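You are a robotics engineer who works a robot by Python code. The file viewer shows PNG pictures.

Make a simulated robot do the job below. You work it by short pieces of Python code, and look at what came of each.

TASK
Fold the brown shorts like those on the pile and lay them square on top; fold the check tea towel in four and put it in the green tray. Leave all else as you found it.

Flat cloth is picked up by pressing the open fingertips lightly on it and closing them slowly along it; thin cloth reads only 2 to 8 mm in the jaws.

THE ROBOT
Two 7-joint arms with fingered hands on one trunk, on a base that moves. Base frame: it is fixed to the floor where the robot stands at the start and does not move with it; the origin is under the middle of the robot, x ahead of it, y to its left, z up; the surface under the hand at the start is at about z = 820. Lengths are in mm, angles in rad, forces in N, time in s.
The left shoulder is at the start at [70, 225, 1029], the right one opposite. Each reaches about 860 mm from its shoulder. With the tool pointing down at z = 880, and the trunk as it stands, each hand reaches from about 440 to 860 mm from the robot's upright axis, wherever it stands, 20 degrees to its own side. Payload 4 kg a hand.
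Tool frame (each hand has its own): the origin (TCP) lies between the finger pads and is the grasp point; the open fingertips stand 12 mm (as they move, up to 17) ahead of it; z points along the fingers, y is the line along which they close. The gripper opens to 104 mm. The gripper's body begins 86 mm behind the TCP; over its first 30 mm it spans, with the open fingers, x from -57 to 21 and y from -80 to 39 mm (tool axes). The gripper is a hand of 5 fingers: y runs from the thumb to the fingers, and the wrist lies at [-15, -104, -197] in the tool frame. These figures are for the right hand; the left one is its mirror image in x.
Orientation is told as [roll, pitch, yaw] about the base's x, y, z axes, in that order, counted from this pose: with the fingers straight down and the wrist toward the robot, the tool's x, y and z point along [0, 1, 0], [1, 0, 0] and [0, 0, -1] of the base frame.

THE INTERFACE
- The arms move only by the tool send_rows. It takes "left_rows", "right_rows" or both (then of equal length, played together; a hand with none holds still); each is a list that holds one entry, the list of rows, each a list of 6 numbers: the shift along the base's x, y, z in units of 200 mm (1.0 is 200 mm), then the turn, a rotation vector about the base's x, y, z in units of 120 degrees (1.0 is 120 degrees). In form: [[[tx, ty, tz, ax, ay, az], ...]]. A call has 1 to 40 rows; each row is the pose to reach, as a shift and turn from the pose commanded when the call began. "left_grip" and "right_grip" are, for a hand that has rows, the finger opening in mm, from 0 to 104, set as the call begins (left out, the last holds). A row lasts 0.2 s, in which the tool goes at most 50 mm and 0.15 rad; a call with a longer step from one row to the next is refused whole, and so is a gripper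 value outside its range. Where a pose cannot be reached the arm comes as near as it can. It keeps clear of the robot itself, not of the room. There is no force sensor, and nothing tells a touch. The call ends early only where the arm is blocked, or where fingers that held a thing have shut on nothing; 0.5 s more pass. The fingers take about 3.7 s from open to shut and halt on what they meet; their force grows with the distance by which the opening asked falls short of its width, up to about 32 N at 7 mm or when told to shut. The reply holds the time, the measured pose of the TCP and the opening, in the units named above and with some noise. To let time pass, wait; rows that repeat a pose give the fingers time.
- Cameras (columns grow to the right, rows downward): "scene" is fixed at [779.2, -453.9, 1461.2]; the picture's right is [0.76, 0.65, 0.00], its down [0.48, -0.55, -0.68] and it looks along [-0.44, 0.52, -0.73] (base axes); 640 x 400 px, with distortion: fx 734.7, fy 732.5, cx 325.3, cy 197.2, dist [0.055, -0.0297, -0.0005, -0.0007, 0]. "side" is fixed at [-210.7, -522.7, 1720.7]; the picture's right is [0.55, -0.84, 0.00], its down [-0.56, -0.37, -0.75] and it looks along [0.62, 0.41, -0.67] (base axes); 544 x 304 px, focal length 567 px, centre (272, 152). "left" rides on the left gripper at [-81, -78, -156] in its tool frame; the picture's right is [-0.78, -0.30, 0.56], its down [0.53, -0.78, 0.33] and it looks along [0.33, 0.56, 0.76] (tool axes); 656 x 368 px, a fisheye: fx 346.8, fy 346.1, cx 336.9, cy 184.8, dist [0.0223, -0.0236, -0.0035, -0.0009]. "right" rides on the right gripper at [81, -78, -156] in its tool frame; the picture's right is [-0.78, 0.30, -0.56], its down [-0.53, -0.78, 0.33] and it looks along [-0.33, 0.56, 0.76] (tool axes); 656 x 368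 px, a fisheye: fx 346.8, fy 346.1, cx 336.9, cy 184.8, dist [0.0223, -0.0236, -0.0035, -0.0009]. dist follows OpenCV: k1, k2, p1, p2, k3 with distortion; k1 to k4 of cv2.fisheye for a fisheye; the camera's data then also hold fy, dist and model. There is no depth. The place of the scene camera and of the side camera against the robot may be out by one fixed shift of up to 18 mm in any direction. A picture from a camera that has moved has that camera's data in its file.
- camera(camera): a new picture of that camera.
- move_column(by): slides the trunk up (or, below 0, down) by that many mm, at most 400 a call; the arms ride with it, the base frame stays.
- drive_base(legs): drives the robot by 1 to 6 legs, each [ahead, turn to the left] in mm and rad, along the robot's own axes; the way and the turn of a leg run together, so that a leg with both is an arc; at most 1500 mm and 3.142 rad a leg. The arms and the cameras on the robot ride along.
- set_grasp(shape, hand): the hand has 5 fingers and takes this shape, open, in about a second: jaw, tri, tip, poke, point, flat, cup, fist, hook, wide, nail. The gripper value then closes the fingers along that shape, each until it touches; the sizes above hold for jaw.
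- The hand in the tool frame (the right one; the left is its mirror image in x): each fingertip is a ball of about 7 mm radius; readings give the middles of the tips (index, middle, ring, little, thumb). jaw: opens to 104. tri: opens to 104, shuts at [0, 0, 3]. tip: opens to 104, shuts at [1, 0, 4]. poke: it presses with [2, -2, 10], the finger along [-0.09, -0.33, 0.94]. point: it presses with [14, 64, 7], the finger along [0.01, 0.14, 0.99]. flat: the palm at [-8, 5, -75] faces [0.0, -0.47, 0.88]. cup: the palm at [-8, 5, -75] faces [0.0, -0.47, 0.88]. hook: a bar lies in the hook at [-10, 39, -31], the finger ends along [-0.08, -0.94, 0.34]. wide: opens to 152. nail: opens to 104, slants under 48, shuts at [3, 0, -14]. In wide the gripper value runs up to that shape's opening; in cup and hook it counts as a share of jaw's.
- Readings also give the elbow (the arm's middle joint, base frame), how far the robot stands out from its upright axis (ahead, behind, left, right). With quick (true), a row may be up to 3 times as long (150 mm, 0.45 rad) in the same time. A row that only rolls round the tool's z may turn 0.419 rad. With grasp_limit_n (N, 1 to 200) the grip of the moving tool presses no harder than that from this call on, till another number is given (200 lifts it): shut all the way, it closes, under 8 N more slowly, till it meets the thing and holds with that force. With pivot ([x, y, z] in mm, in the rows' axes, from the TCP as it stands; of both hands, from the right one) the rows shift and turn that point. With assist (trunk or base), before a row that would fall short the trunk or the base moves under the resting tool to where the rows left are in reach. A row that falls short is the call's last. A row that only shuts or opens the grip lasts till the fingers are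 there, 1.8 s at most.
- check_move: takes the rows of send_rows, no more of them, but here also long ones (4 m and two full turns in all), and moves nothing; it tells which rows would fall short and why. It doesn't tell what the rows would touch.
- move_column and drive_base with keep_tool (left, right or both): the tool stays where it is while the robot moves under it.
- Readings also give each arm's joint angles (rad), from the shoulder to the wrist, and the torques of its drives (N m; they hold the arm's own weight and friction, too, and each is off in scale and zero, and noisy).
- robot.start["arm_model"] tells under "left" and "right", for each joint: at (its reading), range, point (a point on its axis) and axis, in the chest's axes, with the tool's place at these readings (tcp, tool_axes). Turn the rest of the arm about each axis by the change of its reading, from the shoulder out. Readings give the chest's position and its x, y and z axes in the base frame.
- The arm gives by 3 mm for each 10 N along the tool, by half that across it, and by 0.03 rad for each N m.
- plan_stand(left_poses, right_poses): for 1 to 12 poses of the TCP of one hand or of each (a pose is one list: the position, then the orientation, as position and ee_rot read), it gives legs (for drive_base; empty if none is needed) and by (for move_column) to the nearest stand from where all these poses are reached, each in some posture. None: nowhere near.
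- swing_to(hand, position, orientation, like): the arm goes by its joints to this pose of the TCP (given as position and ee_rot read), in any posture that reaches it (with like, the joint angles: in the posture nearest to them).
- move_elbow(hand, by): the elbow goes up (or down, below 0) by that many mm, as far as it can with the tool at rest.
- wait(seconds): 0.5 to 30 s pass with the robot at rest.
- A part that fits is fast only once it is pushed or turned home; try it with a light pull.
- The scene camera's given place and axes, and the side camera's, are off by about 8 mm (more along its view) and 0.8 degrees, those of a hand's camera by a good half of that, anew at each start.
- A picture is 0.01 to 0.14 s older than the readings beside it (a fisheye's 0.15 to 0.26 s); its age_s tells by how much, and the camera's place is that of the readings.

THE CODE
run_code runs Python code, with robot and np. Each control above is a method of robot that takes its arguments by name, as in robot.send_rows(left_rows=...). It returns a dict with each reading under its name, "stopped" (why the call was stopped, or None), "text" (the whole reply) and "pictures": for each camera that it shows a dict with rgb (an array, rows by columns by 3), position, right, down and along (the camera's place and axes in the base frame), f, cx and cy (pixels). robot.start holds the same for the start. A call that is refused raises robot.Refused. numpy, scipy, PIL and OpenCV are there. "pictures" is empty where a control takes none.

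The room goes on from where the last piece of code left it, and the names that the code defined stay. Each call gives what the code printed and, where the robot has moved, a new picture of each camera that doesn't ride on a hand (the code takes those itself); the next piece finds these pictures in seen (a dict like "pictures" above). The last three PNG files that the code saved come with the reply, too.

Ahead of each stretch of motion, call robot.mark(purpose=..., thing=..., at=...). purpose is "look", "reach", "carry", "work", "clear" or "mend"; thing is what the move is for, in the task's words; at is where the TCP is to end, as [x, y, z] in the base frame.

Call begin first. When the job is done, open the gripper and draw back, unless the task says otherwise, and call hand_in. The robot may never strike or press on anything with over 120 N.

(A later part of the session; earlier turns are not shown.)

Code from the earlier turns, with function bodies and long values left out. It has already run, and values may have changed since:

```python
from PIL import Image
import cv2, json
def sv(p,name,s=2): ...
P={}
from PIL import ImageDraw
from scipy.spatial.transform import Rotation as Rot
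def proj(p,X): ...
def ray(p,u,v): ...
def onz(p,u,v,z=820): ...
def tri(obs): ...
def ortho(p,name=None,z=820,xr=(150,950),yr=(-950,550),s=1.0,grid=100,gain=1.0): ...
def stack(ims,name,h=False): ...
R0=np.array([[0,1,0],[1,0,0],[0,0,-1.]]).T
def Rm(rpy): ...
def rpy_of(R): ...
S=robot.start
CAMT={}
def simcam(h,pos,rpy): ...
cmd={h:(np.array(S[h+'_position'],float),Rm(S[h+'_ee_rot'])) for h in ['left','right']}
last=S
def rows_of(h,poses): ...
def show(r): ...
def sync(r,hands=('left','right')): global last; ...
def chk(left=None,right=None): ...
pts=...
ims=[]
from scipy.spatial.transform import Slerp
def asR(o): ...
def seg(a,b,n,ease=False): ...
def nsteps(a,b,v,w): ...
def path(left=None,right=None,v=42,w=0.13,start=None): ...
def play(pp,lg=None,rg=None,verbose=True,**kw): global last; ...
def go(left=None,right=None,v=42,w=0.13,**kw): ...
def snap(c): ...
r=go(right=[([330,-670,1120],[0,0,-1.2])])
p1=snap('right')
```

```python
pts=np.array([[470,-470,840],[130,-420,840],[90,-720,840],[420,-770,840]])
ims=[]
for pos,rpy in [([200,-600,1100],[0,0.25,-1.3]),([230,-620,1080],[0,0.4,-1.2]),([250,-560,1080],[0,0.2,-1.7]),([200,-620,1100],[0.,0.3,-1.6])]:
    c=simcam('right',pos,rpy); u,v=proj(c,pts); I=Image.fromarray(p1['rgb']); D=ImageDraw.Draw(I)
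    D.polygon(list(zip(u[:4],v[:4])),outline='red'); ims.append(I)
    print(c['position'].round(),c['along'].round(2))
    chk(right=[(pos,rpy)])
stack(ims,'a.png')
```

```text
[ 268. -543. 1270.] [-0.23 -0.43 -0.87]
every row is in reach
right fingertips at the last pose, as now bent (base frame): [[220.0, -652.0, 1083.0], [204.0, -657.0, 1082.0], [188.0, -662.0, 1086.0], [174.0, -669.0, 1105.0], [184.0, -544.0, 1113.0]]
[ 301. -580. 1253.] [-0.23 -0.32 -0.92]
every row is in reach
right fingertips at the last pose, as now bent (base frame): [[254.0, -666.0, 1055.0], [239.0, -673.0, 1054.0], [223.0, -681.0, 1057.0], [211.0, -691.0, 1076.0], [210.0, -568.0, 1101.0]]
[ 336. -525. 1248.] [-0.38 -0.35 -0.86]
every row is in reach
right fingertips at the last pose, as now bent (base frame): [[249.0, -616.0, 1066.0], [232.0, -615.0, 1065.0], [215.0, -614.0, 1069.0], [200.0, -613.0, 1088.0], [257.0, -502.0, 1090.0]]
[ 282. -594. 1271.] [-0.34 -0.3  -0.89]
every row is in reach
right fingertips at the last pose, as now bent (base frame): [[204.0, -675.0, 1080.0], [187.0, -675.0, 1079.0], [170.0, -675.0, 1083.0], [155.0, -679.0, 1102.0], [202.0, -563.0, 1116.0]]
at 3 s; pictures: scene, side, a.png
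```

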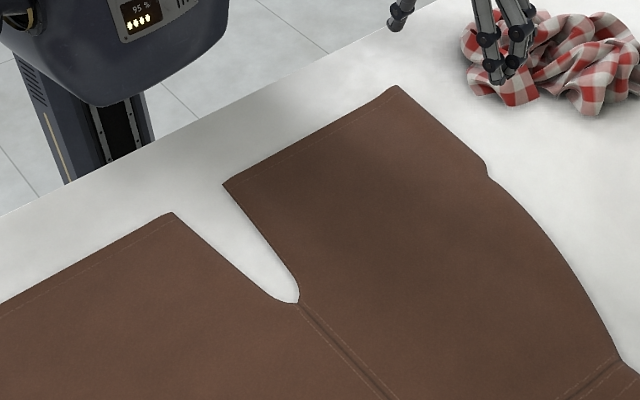

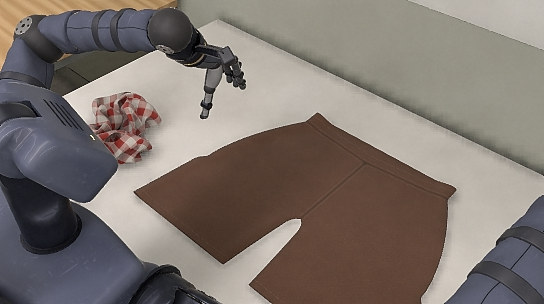

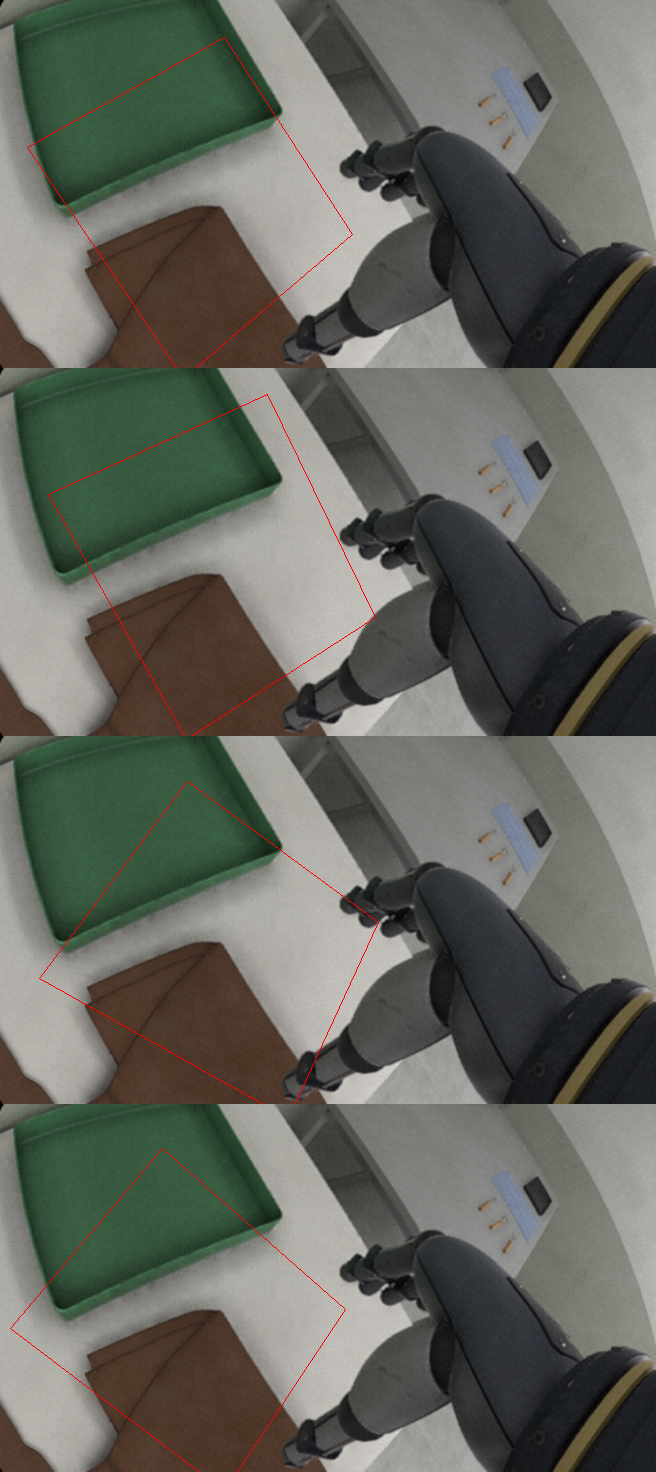

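```python
robot.mark(purpose='look',thing='pile of folded shorts',at=[200,-600,1100])
r=go(right=[([200,-600,1100],[0,0.3,-1.3])])
import time; time.sleep(0.4)
def snapavg(c,n=4):
    ps=[snap(c) for i in range(n)]; p=dict(ps[-1]); p['rgb']=np.mean([q['rgb'] for q in ps[-n:]],0).round().astype(np.uint8); return p
p2=snapavg('right'); q=dict(p2); q['rgb']=np.clip(p2['rgb']*1.6,0,255).astype(np.uint8); sv(q,'a.png'); ortho(p2,'b.png',z=830,xr=(50,550),yr=(-850,-350),s=2,gain=1.8)
```

```text
left [498.9, 50.6, 1042.4] [0.0, 0.0, -0.002] grip 103.7 q [1.977, 0.48, -1.368, 1.847, 1.389, -1.712, 1.332] elb [346.0, 360.0, 1152.0]
right [199.3, -599.4, 1099.9] [0.004, 0.295, -1.3] grip 103.7 q [0.84, 2.395, -0.534, 1.682, 1.887, -1.721, 0.908] elb [-93.0, -456.9, 1199.0]
t 4.3 stopped None base [0.2, 2.9, -0.004] chest [-0.1, -0.1, 1029.3]
at 4 s; pictures: scene, side, a.png, b.png
```

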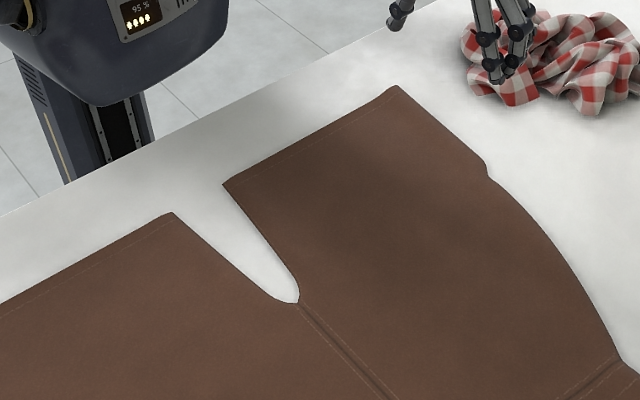

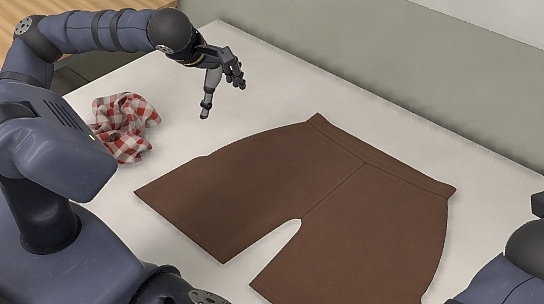

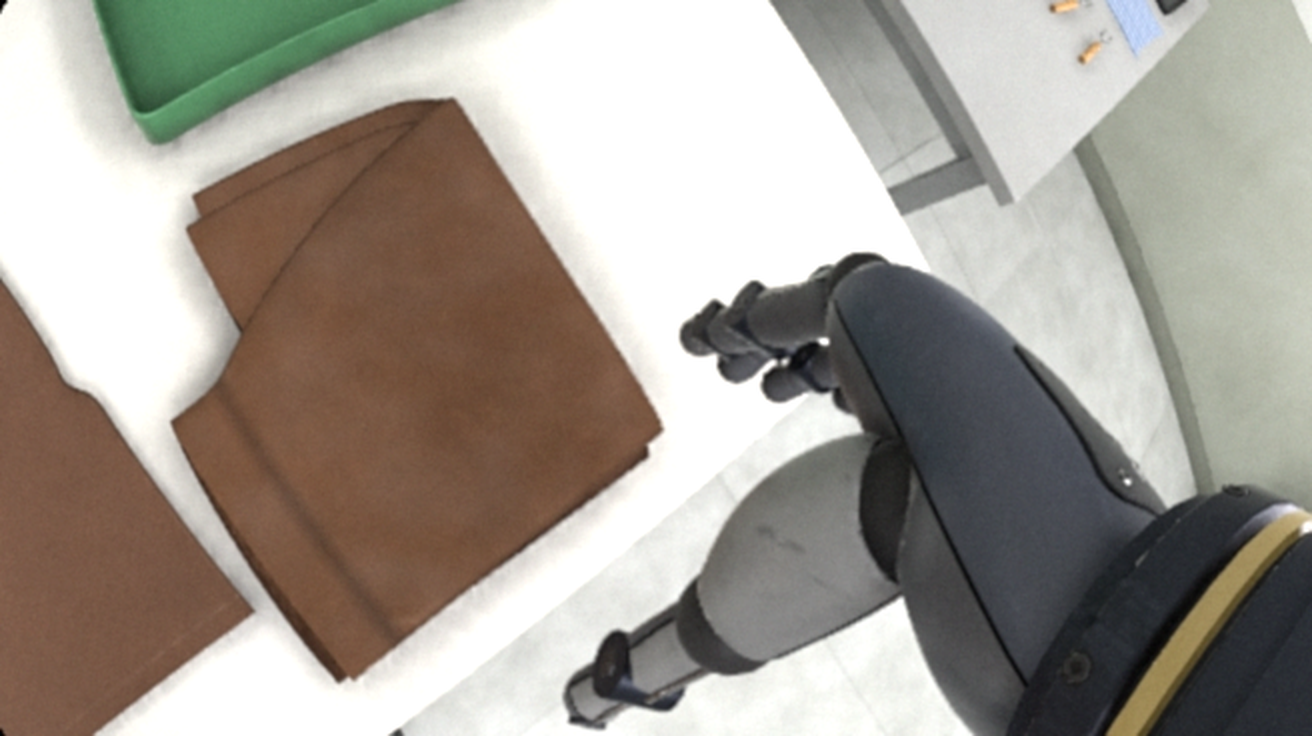

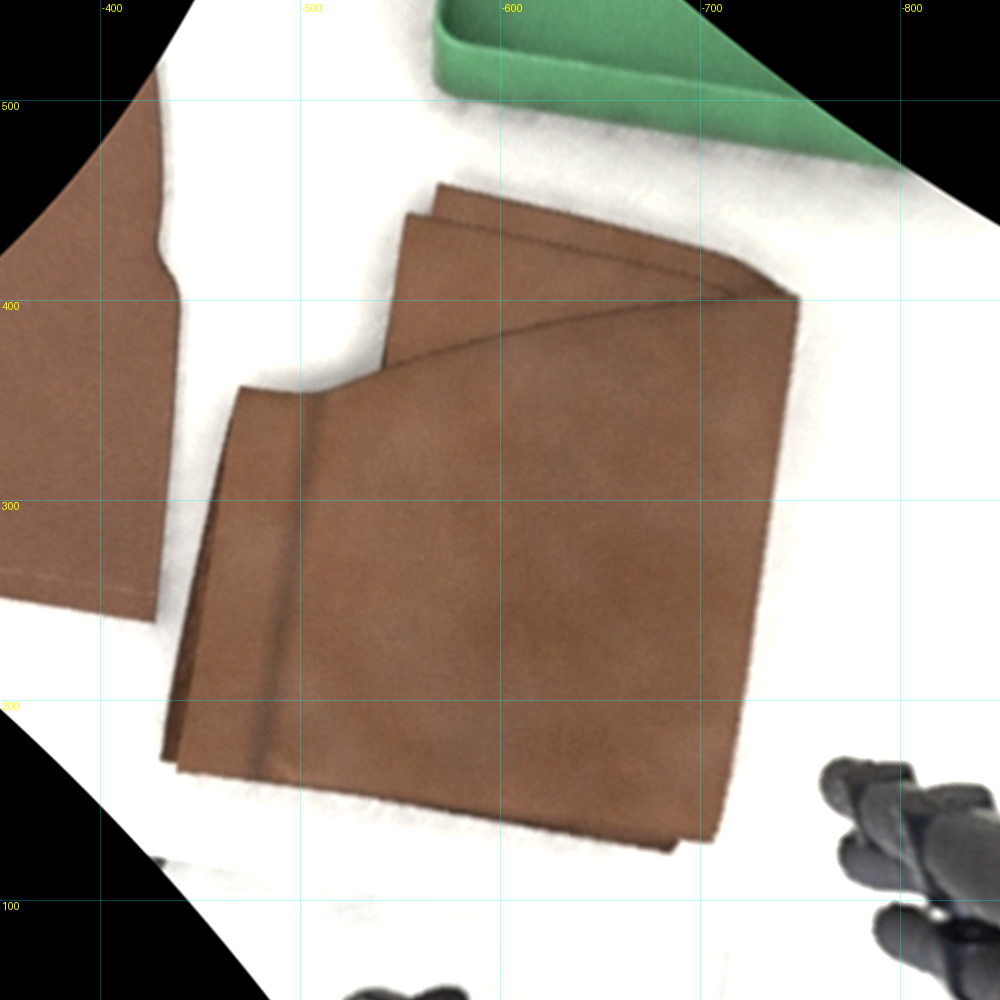

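```python
import datetime; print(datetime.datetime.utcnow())
from scipy.optimize import least_squares
from scipy.spatial import cKDTree
from scipy import ndimage as ndi
side1=snapavg('side'); scene1=snapavg('scene'); left1=snapavg('left')
def rays(p,uv):
    uv=np.asarray(uv,float); fx=p['f']; fy=p.get('fy',fx); m=p.get('model')
    a=(uv[:,0]-p['cx'])/fx; b=(uv[:,1]-p['cy'])/fy
    if m=='fisheye':
        thd=np.hypot(a,b); th=thd.copy(); k=p['dist']
        for i in range(20): th=thd/(1+k[0]*th**2+k[1]*th**4+k[2]*th**6+k[3]*th**8)
        s=np.sin(th)/np.maximum(thd,1e-9); d=np.c_[a*s,b*s,np.cos(th)]
    else:
        if m=='radial':
            K=np.array([[fx,0,p['cx']],[0,fy,p['cy']],[0,0,1]])
            ab=cv2.undistortPoints(uv[:,None,:],K,np.array(p['dist']))[:,0]; a,b=ab.T
        d=np.c_[a,b,np.ones_like(a)]
    return d
def back(p,d,z):
    D=d@np.array([p['right'],p['down'],p['along']]); return p['position']+D*((z-p['position'][2])/D[:,2])[:,None]
def contour(p,zone=None):
    im=cv2.resize(p['rgb'],None,fx=4,fy=4,interpolation=cv2.INTER_CUBIC).astype(float)
    im=cv2.GaussianBlur(im,(0,0),2); g=im.mean(2)
    brown=((im[...,0]-im[...,2])>14)&(im[...,0]>im[...,1]+8)&(g<125)&(im[...,0]<1.75*im[...,1])
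    white=(g>140)&(abs(im[...,0]-im[...,1])<15)
    nb=ndi.distance_transform_edt(~brown)<8; nw=ndi.distance_transform_edt(~white)<8
    m=(g<118).astype(np.uint8); e=(m-cv2.erode(m,np.ones((3,3),np.uint8)))>0
    vv,uu=np.nonzero(e&nb&nw); uv=np.c_[(uu+.5)/4-.5,(vv+.5)/4-.5]
    H,W=p['rgb'].shape[:2]; uv=uv[(uv[:,0]>3)&(uv[:,0]<W-4)&(uv[:,1]>3)&(uv[:,1]<H-4)]
    X=back(p,rays(p,uv),822); k=(X[:,1]<250)&(X[:,1]>-450)&(X[:,0]>200)&(X[:,0]<850)
    if zone: k&=zone(X)
    return uv[k]
views=[('side',side1,None),('scene',scene1,None),('left',left1,lambda X:(X[:,0]>540)|(X[:,1]<0)),('right',P['right'],None),('right',p1,None),('right',p2,lambda X:(X[:,1]>-435)|(X[:,0]>380))]
CD=[rays(p,contour(p,z)) for n,p,z in views]; print([len(c) for c in CD])
CAL={n:np.zeros(6) for n in ['side','scene','left','right']}
def fix(p,n,c=None):
    if p.get('fixed'): return p
    c=CAL[n] if c is None else c
    A=np.array([p['right'],p['down'],p['along']]).T; q=dict(p)
    q['position']=p['position']+A@c[:3]; B=A@Rot.from_rotvec(c[3:]).as_matrix()
    q['right'],q['down'],q['along']=B.T; q['fixed']=True
    return q
import matplotlib; matplotlib.use('Agg'); import matplotlib.pyplot as plt
plt.figure(figsize=(10,10))
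for (n,p,z),d in zip(views,CD):
    X=back(p,d,822); plt.plot(-X[:,1],X[:,0],'.',ms=1,label=n)
plt.legend(); plt.axis('equal'); plt.savefig('a.png')
def crop(p,box,s=4,gain=1,grid=20):
    I=Image.fromarray(np.clip(p['rgb']*float(gain),0,255).astype(np.uint8)).crop(box); I=I.resize((I.width*s,I.height*s),Image.BICUBIC); D=ImageDraw.Draw(I,'RGBA')
    if grid:
        for u in range((box[0]//grid+1)*grid,box[2],grid): D.line([((u-box[0]+.5)*s,0),((u-box[0]+.5)*s,8)],fill=(255,255,0,255)); D.text(((u-box[0])*s-6,9),str(u),fill=(0,255,255,255))
        for v in range((box[1]//grid+1)*grid,box[3],grid): D.line([(0,(v-box[1]+.5)*s),(8,(v-box[1]+.5)*s)],fill=(255,255,0,255)); D.text((10,(v-box[1])*s-4),str(v),fill=(0,255,255,255))
    return I
def tips(r,h): return np.array(r[h+'_position'])+np.array(r[h+'_fingertips'])@Rm(r[h+'_ee_rot']).T
def cropm(p,box,X,s=4,gain=1):
    I=crop(p,box,s,gain); D=ImageDraw.Draw(I); u,v=proj(p,X)
    for a,b in zip(u,v): a=(a-box[0]+.5)*s;b=(b-box[1]+.5)*s; D.ellipse([a-3,b-3,a+3,b+3],outline='red')
    return I
stack([cropm(left1,(230,120,410,368),tips(last,'left'),3,1.5),cropm(p2,(260,120,440,368),tips(last,'right'),3,1.5),cropm(scene1,(370,0,550,120),tips(last,'left'),3),cropm(side1,(180,50,270,130),tips(last,'left'),4)],'b.png',True)
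```

```text
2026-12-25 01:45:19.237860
[4044, 5900, 3060, 2623, 426, 461]
Traceback (most recent call last):
  File "code7", line 44, in <module>
    import matplotlib; matplotlib.use('Agg'); import matplotlib.pyplot as plt
    ^^^^^^^^^^^^^^^^^
ModuleNotFoundError: No module named 'matplotlib'
at 4 s; pictures: none, as the robot has not moved
```

```python
def crop(p,box,s=4,gain=1,grid=20):
    I=Image.fromarray(np.clip(p['rgb']*float(gain),0,255).astype(np.uint8)).crop(box); I=I.resize((I.width*s,I.height*s),Image.BICUBIC); D=ImageDraw.Draw(I,'RGBA')
    if grid:
        for u in range((box[0]//grid+1)*grid,box[2],grid): D.line([((u-box[0]+.5)*s,0),((u-box[0]+.5)*s,8)],fill=(255,255,0,255)); D.text(((u-box[0])*s-6,9),str(u),fill=(0,255,255,255))
        for v in range((box[1]//grid+1)*grid,box[3],grid): D.line([(0,(v-box[1]+.5)*s),(8,(v-box[1]+.5)*s)],fill=(255,255,0,255)); D.text((10,(v-box[1])*s-4),str(v),fill=(0,255,255,255))
    return I
def tips(r,h): return np.array(r[h+'_position'])+np.array(r[h+'_fingertips'])@Rm(r[h+'_ee_rot']).T
def cropm(p,box,X,s=4,gain=1):
    I=crop(p,box,s,gain); D=ImageDraw.Draw(I); u,v=proj(p,X)
    for a,b in zip(u,v): a=(a-box[0]+.5)*s;b=(b-box[1]+.5)*s; D.ellipse([a-3,b-3,a+3,b+3],outline='red')
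    return I
def plotpts(sets,name,xr=(150,900),yr=(-520,300),s=1.5):
    I=Image.new('RGB',(int((yr[1]-yr[0])*s),int((xr[1]-xr[0])*s)),'white'); D=ImageDraw.Draw(I)
    for x in range(-1000,1100,100):
        D.line([(0,(xr[1]-x)*s),(I.width,(xr[1]-x)*s)],fill=(220,220,220)); D.text((2,(xr[1]-x)*s),str(x),fill='black')
        D.line([((yr[1]-x)*s,0),((yr[1]-x)*s,I.height)],fill=(220,220,220)); D.text(((yr[1]-x)*s,2),str(x),fill='black')
    for X,c in zip(sets,['red','green','blue','magenta','orange','black','cyan']):
        D.point([((yr[1]-b)*s,(xr[1]-a)*s) for a,b in X[:,:2]],fill=c)
    I.save(name)
plotpts([back(p,d,822) for (n,p,z),d in zip(views,CD)],'a.png')
stack([cropm(left1,(230,120,410,368),tips(last,'left'),4,1.5),cropm(p2,(260,120,440,368),tips(last,'right'),4,1.5)],'b.png',True)
stack([cropm(scene1,(370,0,550,120),tips(last,'left'),5),cropm(side1,(180,50,270,130),tips(last,'left'),7)],'c.png',True)
print(tips(last,'left').round(1)); print(np.array(proj(left1,tips(last,'left'))).round(1),np.array(proj(p2,tips(last,'right'))).round(1))
```

```text
[[ 557.1   45.3 1039.4]
 [ 557.5   61.4 1038.7]
 [ 558.7   77.9 1042. ]
 [ 556.6   92.9 1060.9]
 [ 439.7   51.3 1040.4]]
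[[318.9 300.9 279.5 244.6 373.2]
 [166.6 180.  190.2 195.5 350.9]] [[353.3 371.3 394.7 430.5 297.7]
 [166.7 180.3 191.4 196.4 352.5]]
at 4 s; pictures: a.png, b.png, c.png
```

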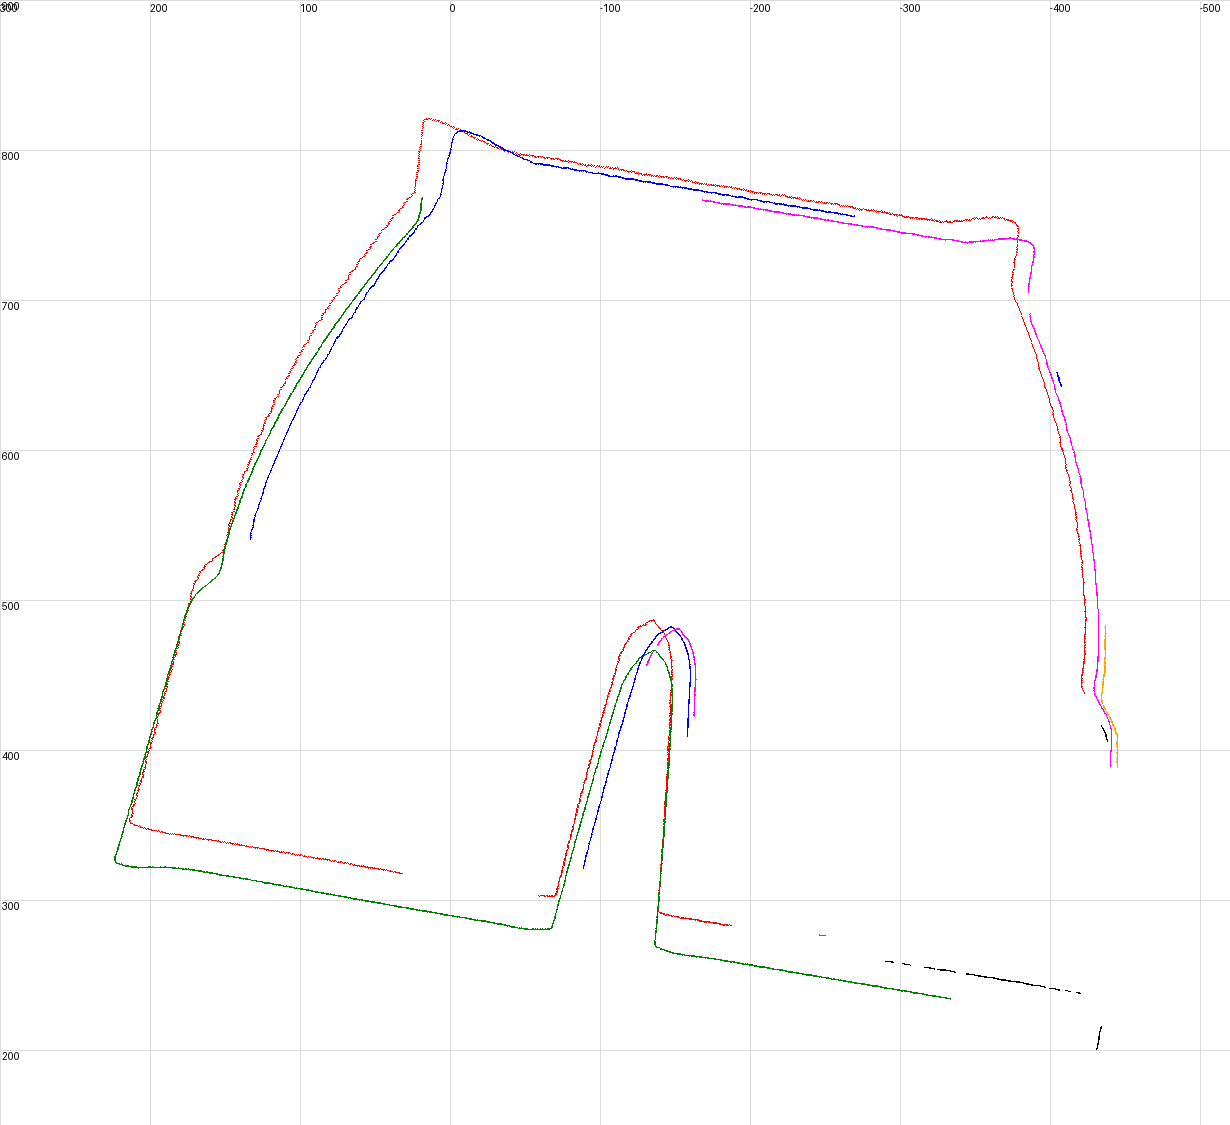

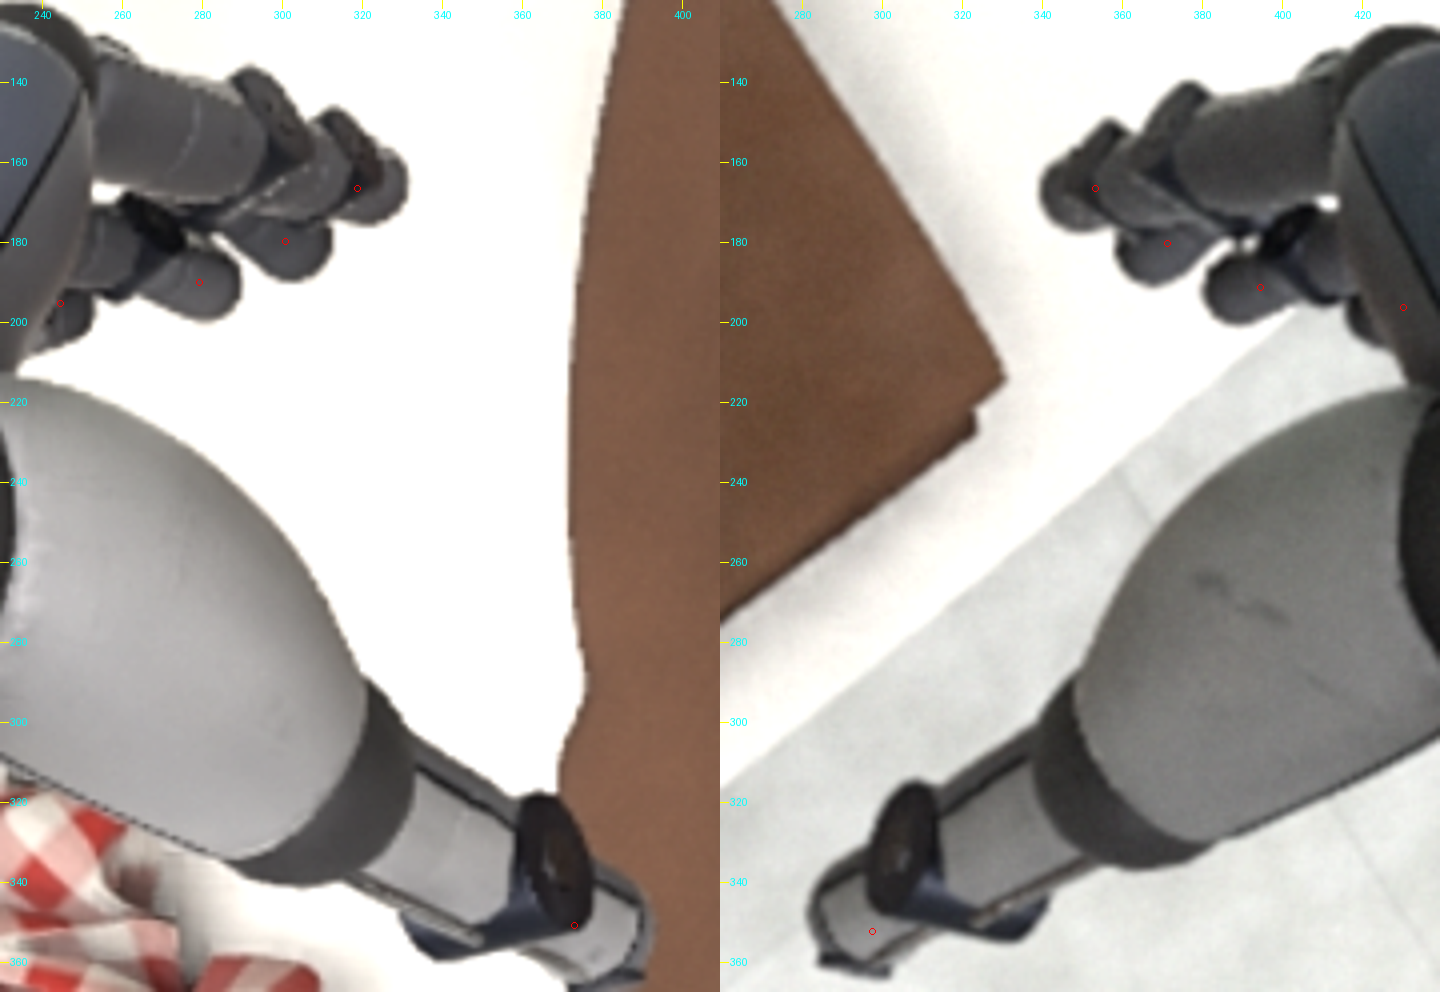

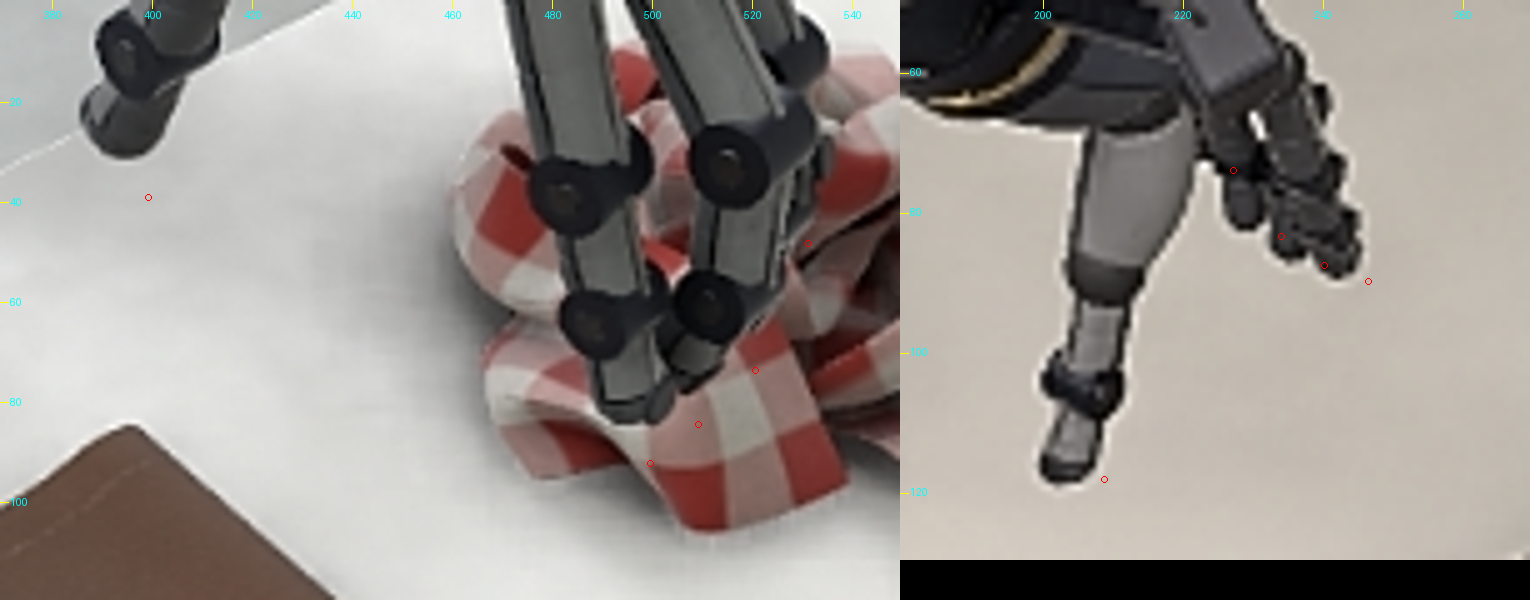

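```python
tl=tips(last,'left'); tr=tips(last,'right')
TIPOBS=[('left',left1,tl[[0,1,2,4]],[(321.5,165.5),(302.3,179.5),(280.3,190.2),(379,350)],1.2),
('right',p2,tr[[0,1,2,4]],[(349.5,167),(368,181),(389.3,191.5),(295,348.5)],1.2),
('scene',scene1,tl[[4,0]],[(394,23),(496,76)],1.5),('side',side1,tl[[4,0]],[(203.7,114.5),(242,85.5)],1.0)]
names=['side','scene','left','right']
CD[5]=CD[5][back(p2,CD[5],822)[:,0]>225]
def unpack(x): return {n:x[6*i:6*i+6] for i,n in enumerate(names)},x[24]
def pts_all(x):
    c,z=unpack(x); return [back(fix(p,n,c[n]),d,z) for (n,p,_),d in zip(views,CD)]
x=np.r_[np.zeros(24),822.]
for it,th in enumerate([28,20,12,8,5,4,3,3]):
    XX=pts_all(x); pairs=[]
    for i in range(6):
        for j in range(i):
            T=cKDTree(XX[j][:,:2]); idx=np.arange(0,len(XX[i]),12); d,k=T.query(XX[i][idx,:2]); m=d<th
            if m.sum()<3: continue
            N=[];keep=[]
            for a,kk in zip(idx[m],k[m]):
                nb=XX[j][T.query_ball_point(XX[j][kk,:2],6),:2]; 
                if len(nb)<5: N.append([0,0]); continue
                w,V=np.linalg.eigh(np.cov(nb.T)); n=V[:,0]
                e=XX[i][a,:2]-XX[j][kk,:2]
                N.append(n if abs(e@V[:,1])<2.5 else [0,0])
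            pairs.append((i,j,idx[m],k[m],np.array(N)))
    def res(x):
        c,z=unpack(x); XX=pts_all(x); r=[]
        for i,j,a,b,N in pairs: r.append(((XX[i][a,:2]-XX[j][b,:2])*N).sum(1)/3)
        for n,p,X,uv,s in TIPOBS: r.append(((np.array(proj(fix(p,n,c[n]),X)).T-uv)/s).ravel())
        for n in names:
            f=1 if n in('side','scene') else 0.5
            r.append(c[n][:3]/(12 if f==1 else 3)); r.append(c[n][3:]/(0.01*f))
        r.append([(z-822)/10]); return np.concatenate(r)
    sol=least_squares(res,x,x_scale=np.r_[np.tile([1,1,1,.002,.002,.002],4),1],loss='soft_l1'); x=sol.x
c,z=unpack(x); CAL.update(c); print({k:v.round(4) for k,v in c.items()},z,np.sqrt(np.diag(np.linalg.inv(sol.jac.T@sol.jac)))[-1])
plotpts(pts_all(x),'a.png')
f1=fix(p1,'right'); f2=fix(p2,'right')
for a,b in [((170,540),(187,229)),((175,502),(193,196)),((441,415),(454,98)),((236,657),(241,333)),((128,411),(146,115))]:
    print(tri([(f1,a[0]/2-.25,a[1]/2-.25),(f2,b[0]/2-.25,b[1]/2-.25)]))
```

```text
{'side': array([ 3.1990e+00,  7.6806e+00,  3.1549e+00, -1.0000e-04,  4.3000e-03,
        8.1000e-03]), 'scene': array([ 6.4324e+00,  4.1270e+00,  1.8469e+00, -1.4400e-02, -2.2000e-03,
       -1.1000e-03]), 'left': array([-1.6507e+00,  2.9720e-01,  1.2827e+00, -1.1000e-03,  8.0000e-04,
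        1.8000e-03]), 'right': array([ 2.8047e+00, -1.3547e+00, -5.5476e+00, -4.2000e-03, -2.8000e-03,
        7.1000e-03])} 821.6270378320298 1.3511692708538274
(array([ 450.31864945, -555.12910547,  819.07975155]), [1.0, 1.0])
(array([ 467.72423536, -572.26189909,  815.16375757]), [1.5, 1.5])
(array([ 402.719455  , -754.07772031,  828.87307023]), [0.9, 0.9])
(array([ 369.70356047, -541.26635945,  823.99704048]), [1.3, 1.3])
(array([ 522.8338698 , -577.41916599,  851.19979351]), [2.5, 2.5])
at 4 s; pictures: a.png
```

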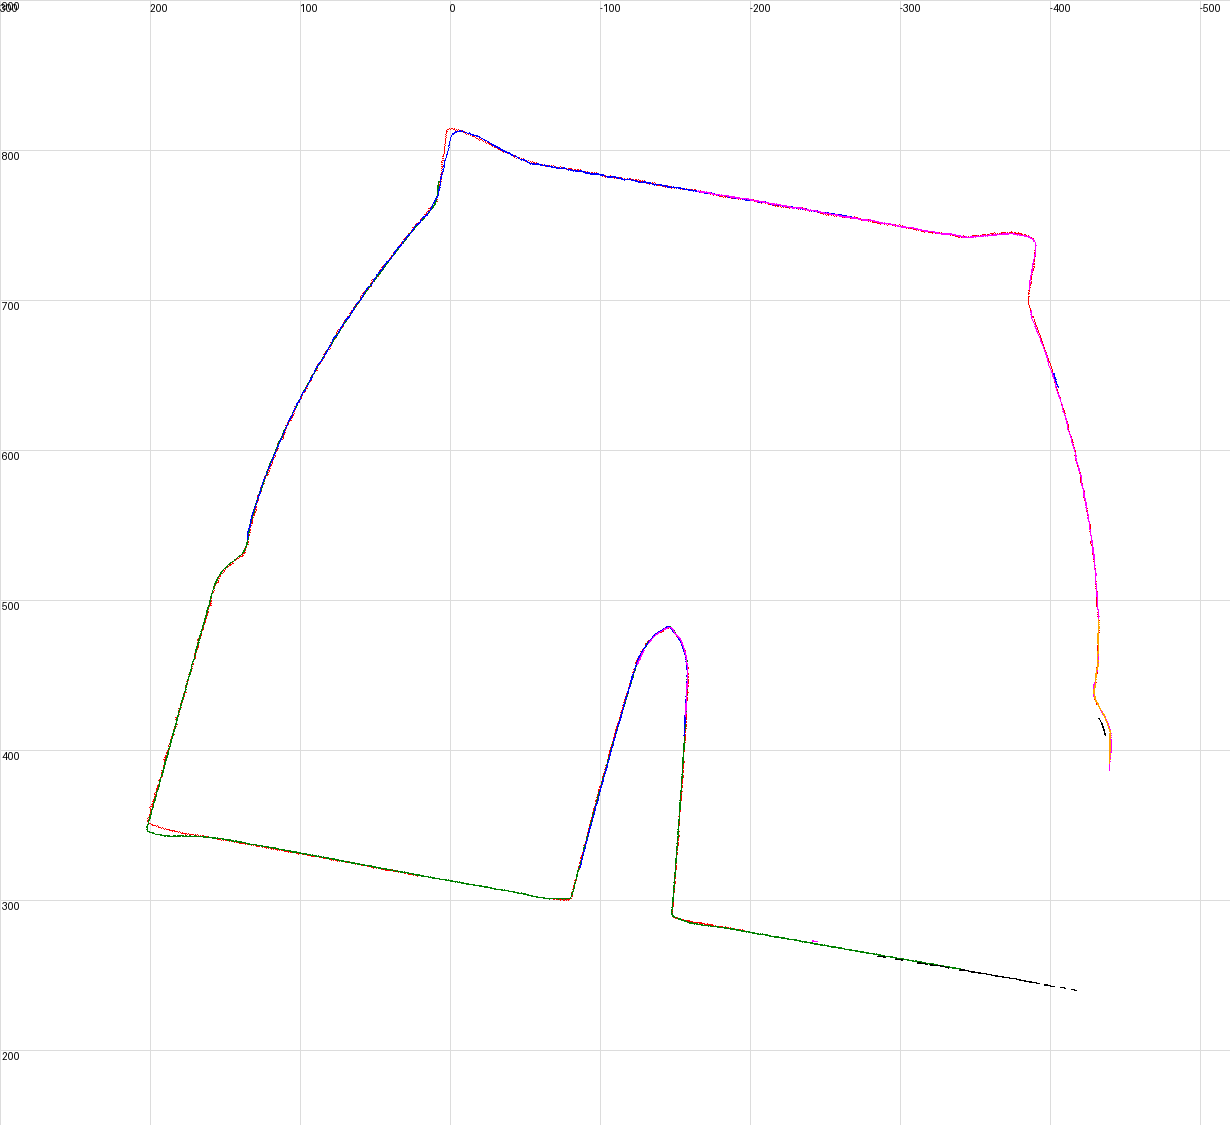

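```python
TH=-np.radians(9.8)
def Rz(a): return Rot.from_euler('z',a).as_matrix()
TB=Rz(TH)
def W(u,v,z): return TB@np.array([u,v,z],float)
def U(X): return np.asarray(X)@TB
def RW(roll,pitch,yaw): return TB@Rm([roll,pitch,yaw])
AM={h:{k:np.array(v) for k,v in S['arm_model'][h].items()} for h in ['left','right']}
def rotv(a,t):
    K=np.array([[0,-a[2],a[1]],[a[2],0,-a[0]],[-a[1],a[0],0]]); return np.eye(3)+np.sin(t)*K+(1-np.cos(t))*K@K
def fk(h,q):
    m=AM[h]; R=np.eye(3); t=np.zeros(3); pts=[]; ax=[]
    for i in range(7):
        a=m['axis'][i]/np.linalg.norm(m['axis'][i]); p=m['point'][i]
        pts.append(R@p+t); ax.append(R@a)
        Ri=rotv(a,q[i]-m['at'][i]); t=t+R@(p-Ri@p); R=R@Ri
    return R@m['tcp']+t,R@m['tool_axes'].T,np.array(pts),np.array(ax)
def ik(h,p,R,q0,it=60):
    q=np.array(q0,float); lo,hi=AM[h]['range'].T; lo=lo+0.05; hi=hi-0.05
    for i in range(it):
        pp,RR,pts,ax=fk(h,q); e=np.r_[p-pp,200*Rot.from_matrix(R@RR.T).as_rotvec()]
        if np.linalg.norm(e)<0.5: break
        J=np.r_[np.cross(ax,pp-pts).T,200*ax.T]
        w=np.ones(7)
        for _ in range(2):
            Jw=J*w; dq=w*(Jw.T@np.linalg.solve(Jw@Jw.T+400*np.eye(6),e))
            bad=((q<=lo+1e-6)&(dq<0))|((q>=hi-1e-6)&(dq>0))
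            if not bad.any(): break
            w[bad]=0
        dq*=min(1,0.3/abs(dq).max()); q=np.clip(q+dq,lo,hi)
    return q,np.linalg.norm(e)
for h in ['left','right']:
    pp,RR,pts,ax=fk(h,last[h+'_joint angles']); print(h,pp+last['chest position'],last[h+'_position']); print((pts-pp)@RR)
    print(np.linalg.norm(pts[3]-pts[1]),np.linalg.norm(pts[5]-pts[3]))
def orthoU(p,n,name=None,z=822,ur=(150,1000),vr=(-950,700),s=0.9,grid=100,gain=1.0):
    p=dict(fix(p,n))
    for k in ['position','right','down','along']: p[k]=U(p[k])
    return ortho(p,name,z,ur,vr,s,grid,gain)
stack([orthoU(side1,'side',vr=(-600,900)),orthoU(scene1,'scene',ur=(-100,800),vr=(-600,900))],'a.png')
stack([orthoU(p1,'right',ur=(50,1000),vr=(-1100,-200),gain=1.4),orthoU(p2,'right',z=829,ur=(50,1000),vr=(-1100,-200),gain=1.4)],'b.png',True)
fs=fix(scene1,'scene'); fd=fix(side1,'side')
print('head tip',tri([(fs,97,106),(fd,86,202)]))
for uv in [(65,183),(152,140),(105,160)]:
    print([onz(fs,*uv,z).round() for z in (820,700,600,500)])
```

```text
left [ 498.82760129   50.67185277 1042.78770838] [498.9, 50.6, 1042.4]
[[ 103.8270164  -429.16538371   12.88154427]
 [ 173.82711249 -429.24956133   12.90482919]
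 [ 219.64296274 -348.65457226  -21.78618302]
 [ 309.07756432 -153.75184456 -109.9457308 ]
 [ 217.80861377 -126.08302986 -143.79240449]
 [  15.02324553 -104.52569498 -197.20622378]
 [  14.97743     -71.36945    -153.27301   ]]
330.5808538754663 310.6529579342152
right [ 198.97326615 -599.24010064 1100.5132689 ] [199.3, -599.4, 1099.9]
[[  -7.44042803 -421.78916291  202.80724697]
 [ -25.9534064  -357.24234096  183.03400918]
 [ -95.71321221 -323.18469141  121.57286933]
 [-244.22911384 -235.0190525   -33.05756375]
 [-179.36571992 -187.91502718  -94.79687759]
 [ -15.04590234 -104.43541477 -197.18362201]
 [ -15.04494     -71.37444    -153.2542    ]]
330.5727111470407 310.6676408784279
head tip (array([160.51354362, -45.22190522, 987.90459299]), [123.0, 123.0])
[array([ 160., -199.,  820.]), array([  42., -151.,  700.]), array([ -57., -112.,  600.]), array([-155.,  -72.,  500.])]
[array([179., -83., 820.]), array([ 65., -14., 700.]), array([-30.,  43., 600.]), array([-125.,  101.,  500.])]
[array([ 164., -144.,  820.]), array([ 47., -86., 700.]), array([-51., -38., 600.]), array([-148.,   10.,  500.])]
at 4 s; pictures: a.png, b.png
```

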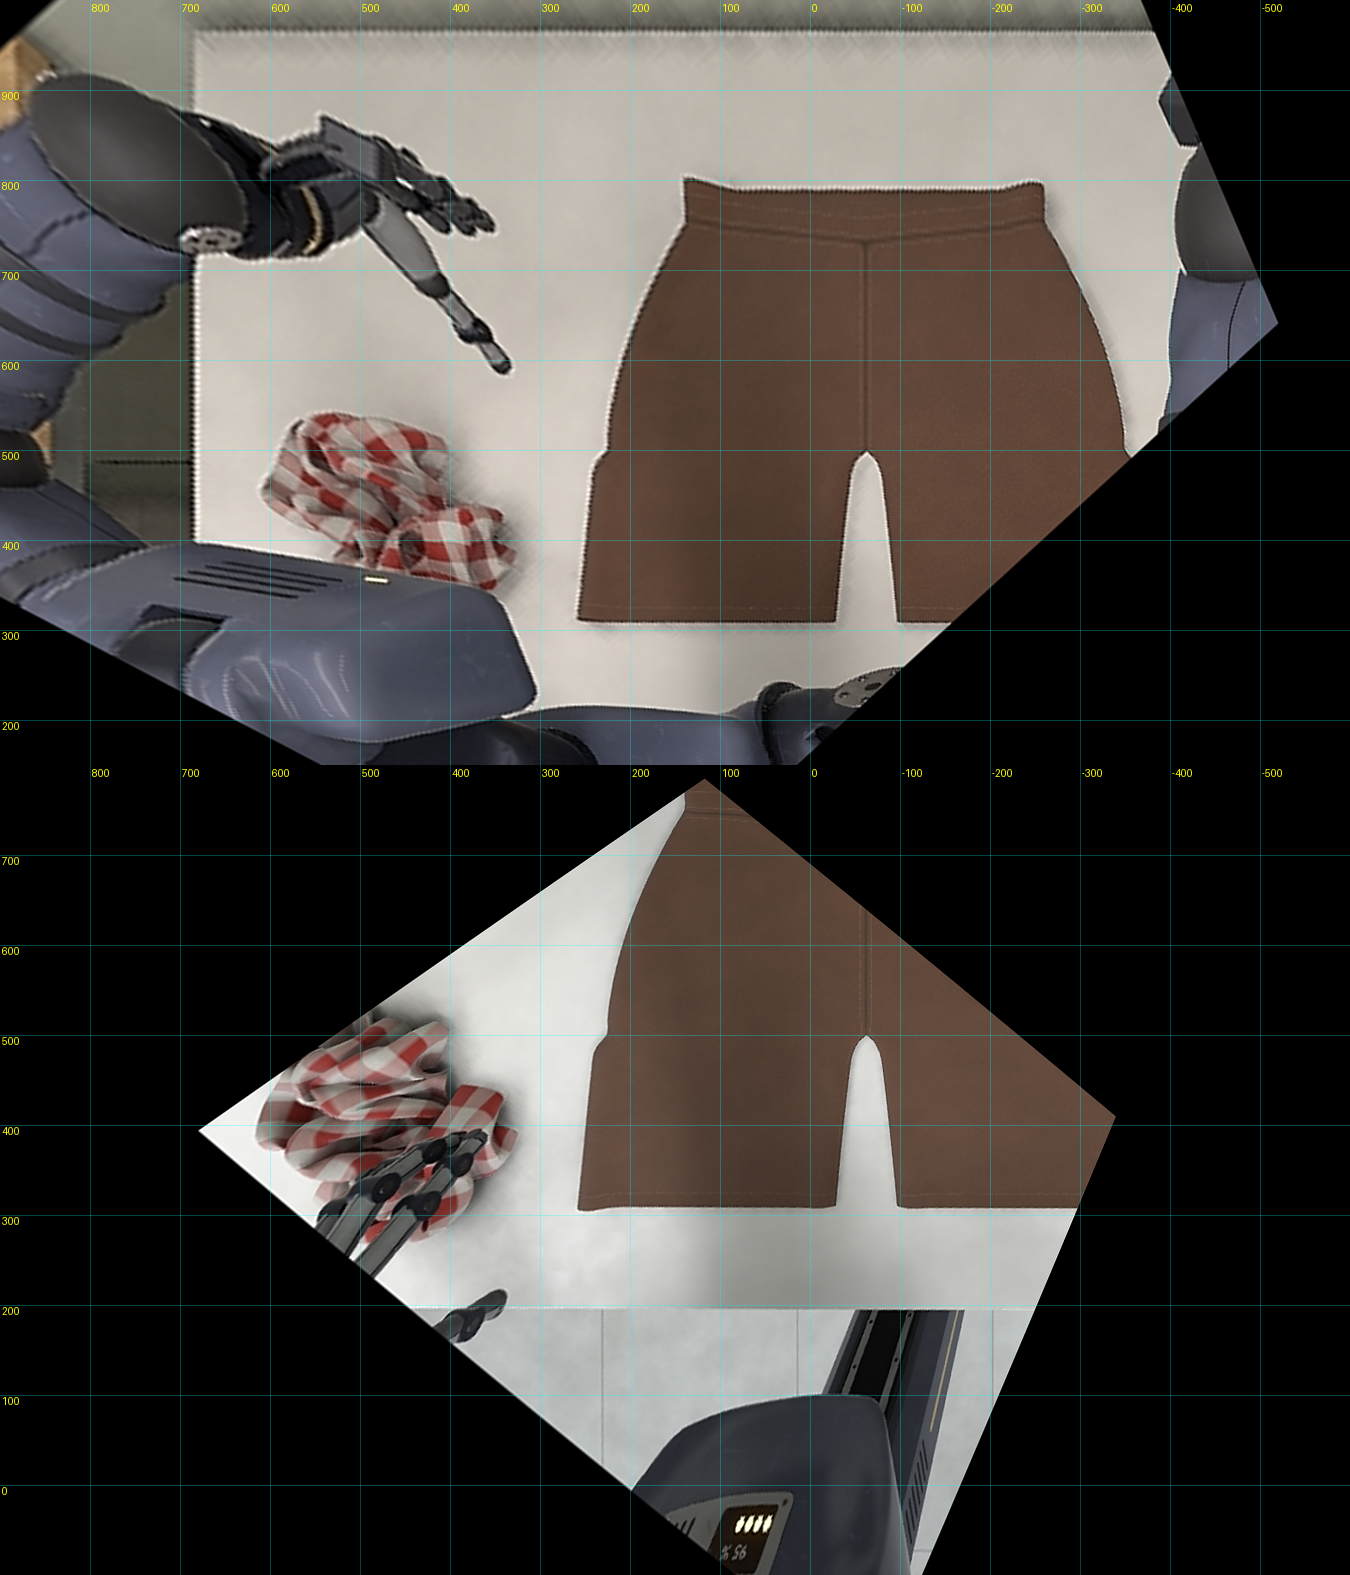

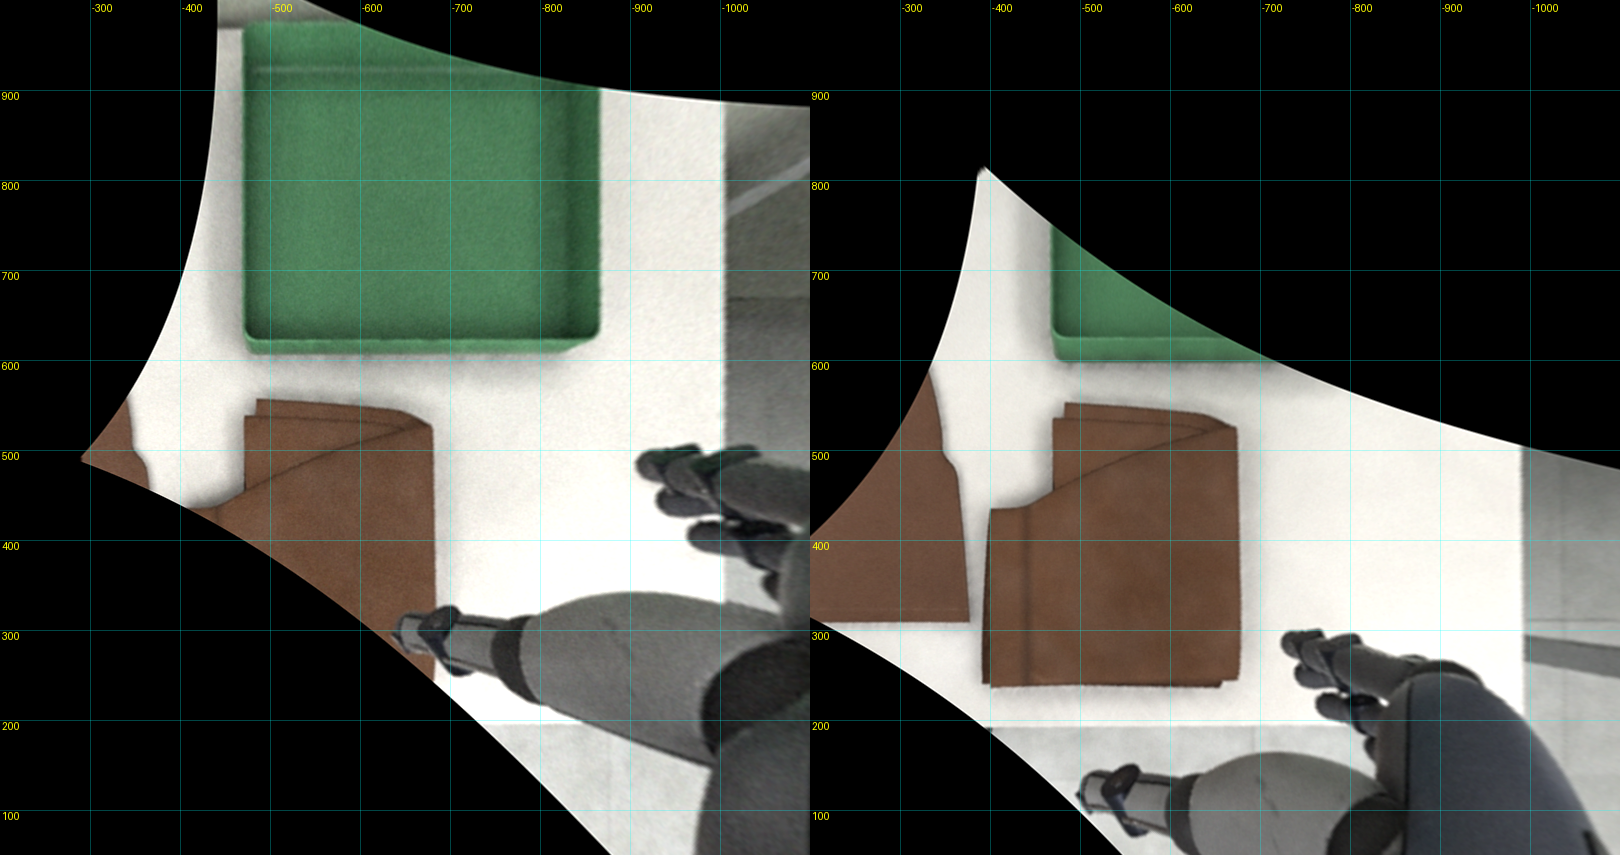

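```python
import re
def emu(pose,base,dz):
    # pose in world; base=(u,v,heading rel. table) virtual stand -> equivalent pose for the present stand
    bx,by,bh=last['robot x, y, heading']; p,R=pose
    o=W(base[0],base[1],0); A=Rz(bh)@Rz(TH+base[2]).T
    return (A@(p-o)+np.array([bx,by,-dz]),A@R)
def chk2(L,Rr,base=None,dz=0,pr=True):
    kw={}
    for h,ps in [('left',L),('right',Rr)]:
        if ps:
            if base is not None: ps=[emu(p,base,dz) for p in ps]
            kw[h+'_rows']=rows_of(h,ps)
    t=robot.check_move(**kw)['text']; t='\n'.join(l for l in t.split('\n') if 'fingertips at the last' not in l)
    if pr: print(t)
    return t
def Rx(a): return Rot.from_euler('x',a).as_matrix()
def Ry(a): return Rot.from_euler('y',a).as_matrix()
def OR(yaw,pitch=0,lean=0,leanu=0):
    # yaw/pitch of the hand in the table frame; lean>0: hand body leans toward +v; leanu>0: leans toward +u
    return TB@Ry(leanu)@Rx(-lean)@Rm([0,pitch,yaw])
def fold1(yl0,yl1,yr0,yr1,pr1=0,ll=0.6,lr0=0,lr1=0,n=6):
    L=[(W(335,-300,950),OR(yl0))]; Rr=[(W(765,-240,950),OR(yr0,0,lr0))]
    for i in range(n+1):
        t=i/n; a=np.pi*t
        L.append((W(335,-61-298*np.cos(a),833+170*np.sin(a)),OR(yl0+(yl1-yl0)*t,0,ll*t)))
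        Rr.append((W(765,-61-178*np.cos(a),833+105*np.sin(a)),OR(yr0+(yr1-yr0)*t,pr1*t,lr0+(lr1-lr0)*t)))
    return L,Rr
for base,dz in [((0,3,0.171),0),((0,3,0.171),100),((60,0,0.171),100),((60,0,0.171),200),((0,-120,0.25),100),((50,-120,0.25),100)]:
    print('==',base,dz); chk2(*fold1(-1.57,-1.57,0,0.3,-0.3),base=base,dz=dz)
```

```text
== (0, 3, 0.171) 0
left hand would fall short: row 1, 2, 3 (row 1: the arm would meet the robot's body; short by 43.0 mm and 0.157 rad; another posture of the arm reaches the last pose; with assist the robot looks for a place from which the rows are in reach)
right hand would fall short: row 5, 6, 7, 8 (row 5: joint 1, 2 at its end (1 is at the shoulder); short by 35.0 mm and 0.017 rad; another posture of the arm reaches the last pose; with assist the robot looks for a place from which the rows are in reach)
== (0, 3, 0.171) 100
left hand would fall short: row 1, 2, 3 (row 1: the arm would meet the robot's body; short by 37.0 mm and 0.122 rad; another posture of the arm reaches the last pose; with assist the robot looks for a place from which the rows are in reach)
right hand would fall short: row 2, 3, 5, 6, 7, 8 (row 2: joint 1, 2 at its end (1 is at the shoulder); short by 45.0 mm and 0.0 rad; another posture of the arm reaches the last pose; with assist the robot looks for a place from which the rows are in reach)
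== (60, 0, 0.171) 100
left hand would fall short: row 1, 2, 3 (row 1: the arm would meet the robot's body; short by 42.0 mm and 0.14 rad; another posture of the arm reaches the last pose; with assist the robot looks for a place from which the rows are in reach)
right hand would fall short: row 5, 6, 7, 8 (row 5: joint 1, 2 at its end (1 is at the shoulder); short by 8.0 mm and 0.0 rad; another posture of the arm reaches the last pose; with assist the robot looks for a place from which the rows are in reach)
== (60, 0, 0.171) 200
left hand would fall short: row 1, 2, 3 (row 1: the arm would meet the robot's body; short by 46.0 mm and 0.14 rad; another posture of the arm reaches the last pose; with assist the robot looks for a place from which the rows are in reach)
== (0, -120, 0.25) 100
right hand would fall short: row 2, 3, 4, 5, 6, 7, 8 (row 2: joint 1, 2 at its end (1 is at the shoulder); short by 79.0 mm and 0.0 rad; another posture of the arm reaches the last pose; with assist the robot looks for a place from which the rows are in reach)
== (50, -120, 0.25) 100
right hand would fall short: row 2, 4, 5, 6, 7, 8 (row 2: joint 1, 2 at its end (1 is at the shoulder); short by 11.0 mm and 0.0 rad; another posture of the arm reaches the last pose; with assist the robot looks for a place from which the rows are in reach)
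at 4 s; pictures: scene, side
```

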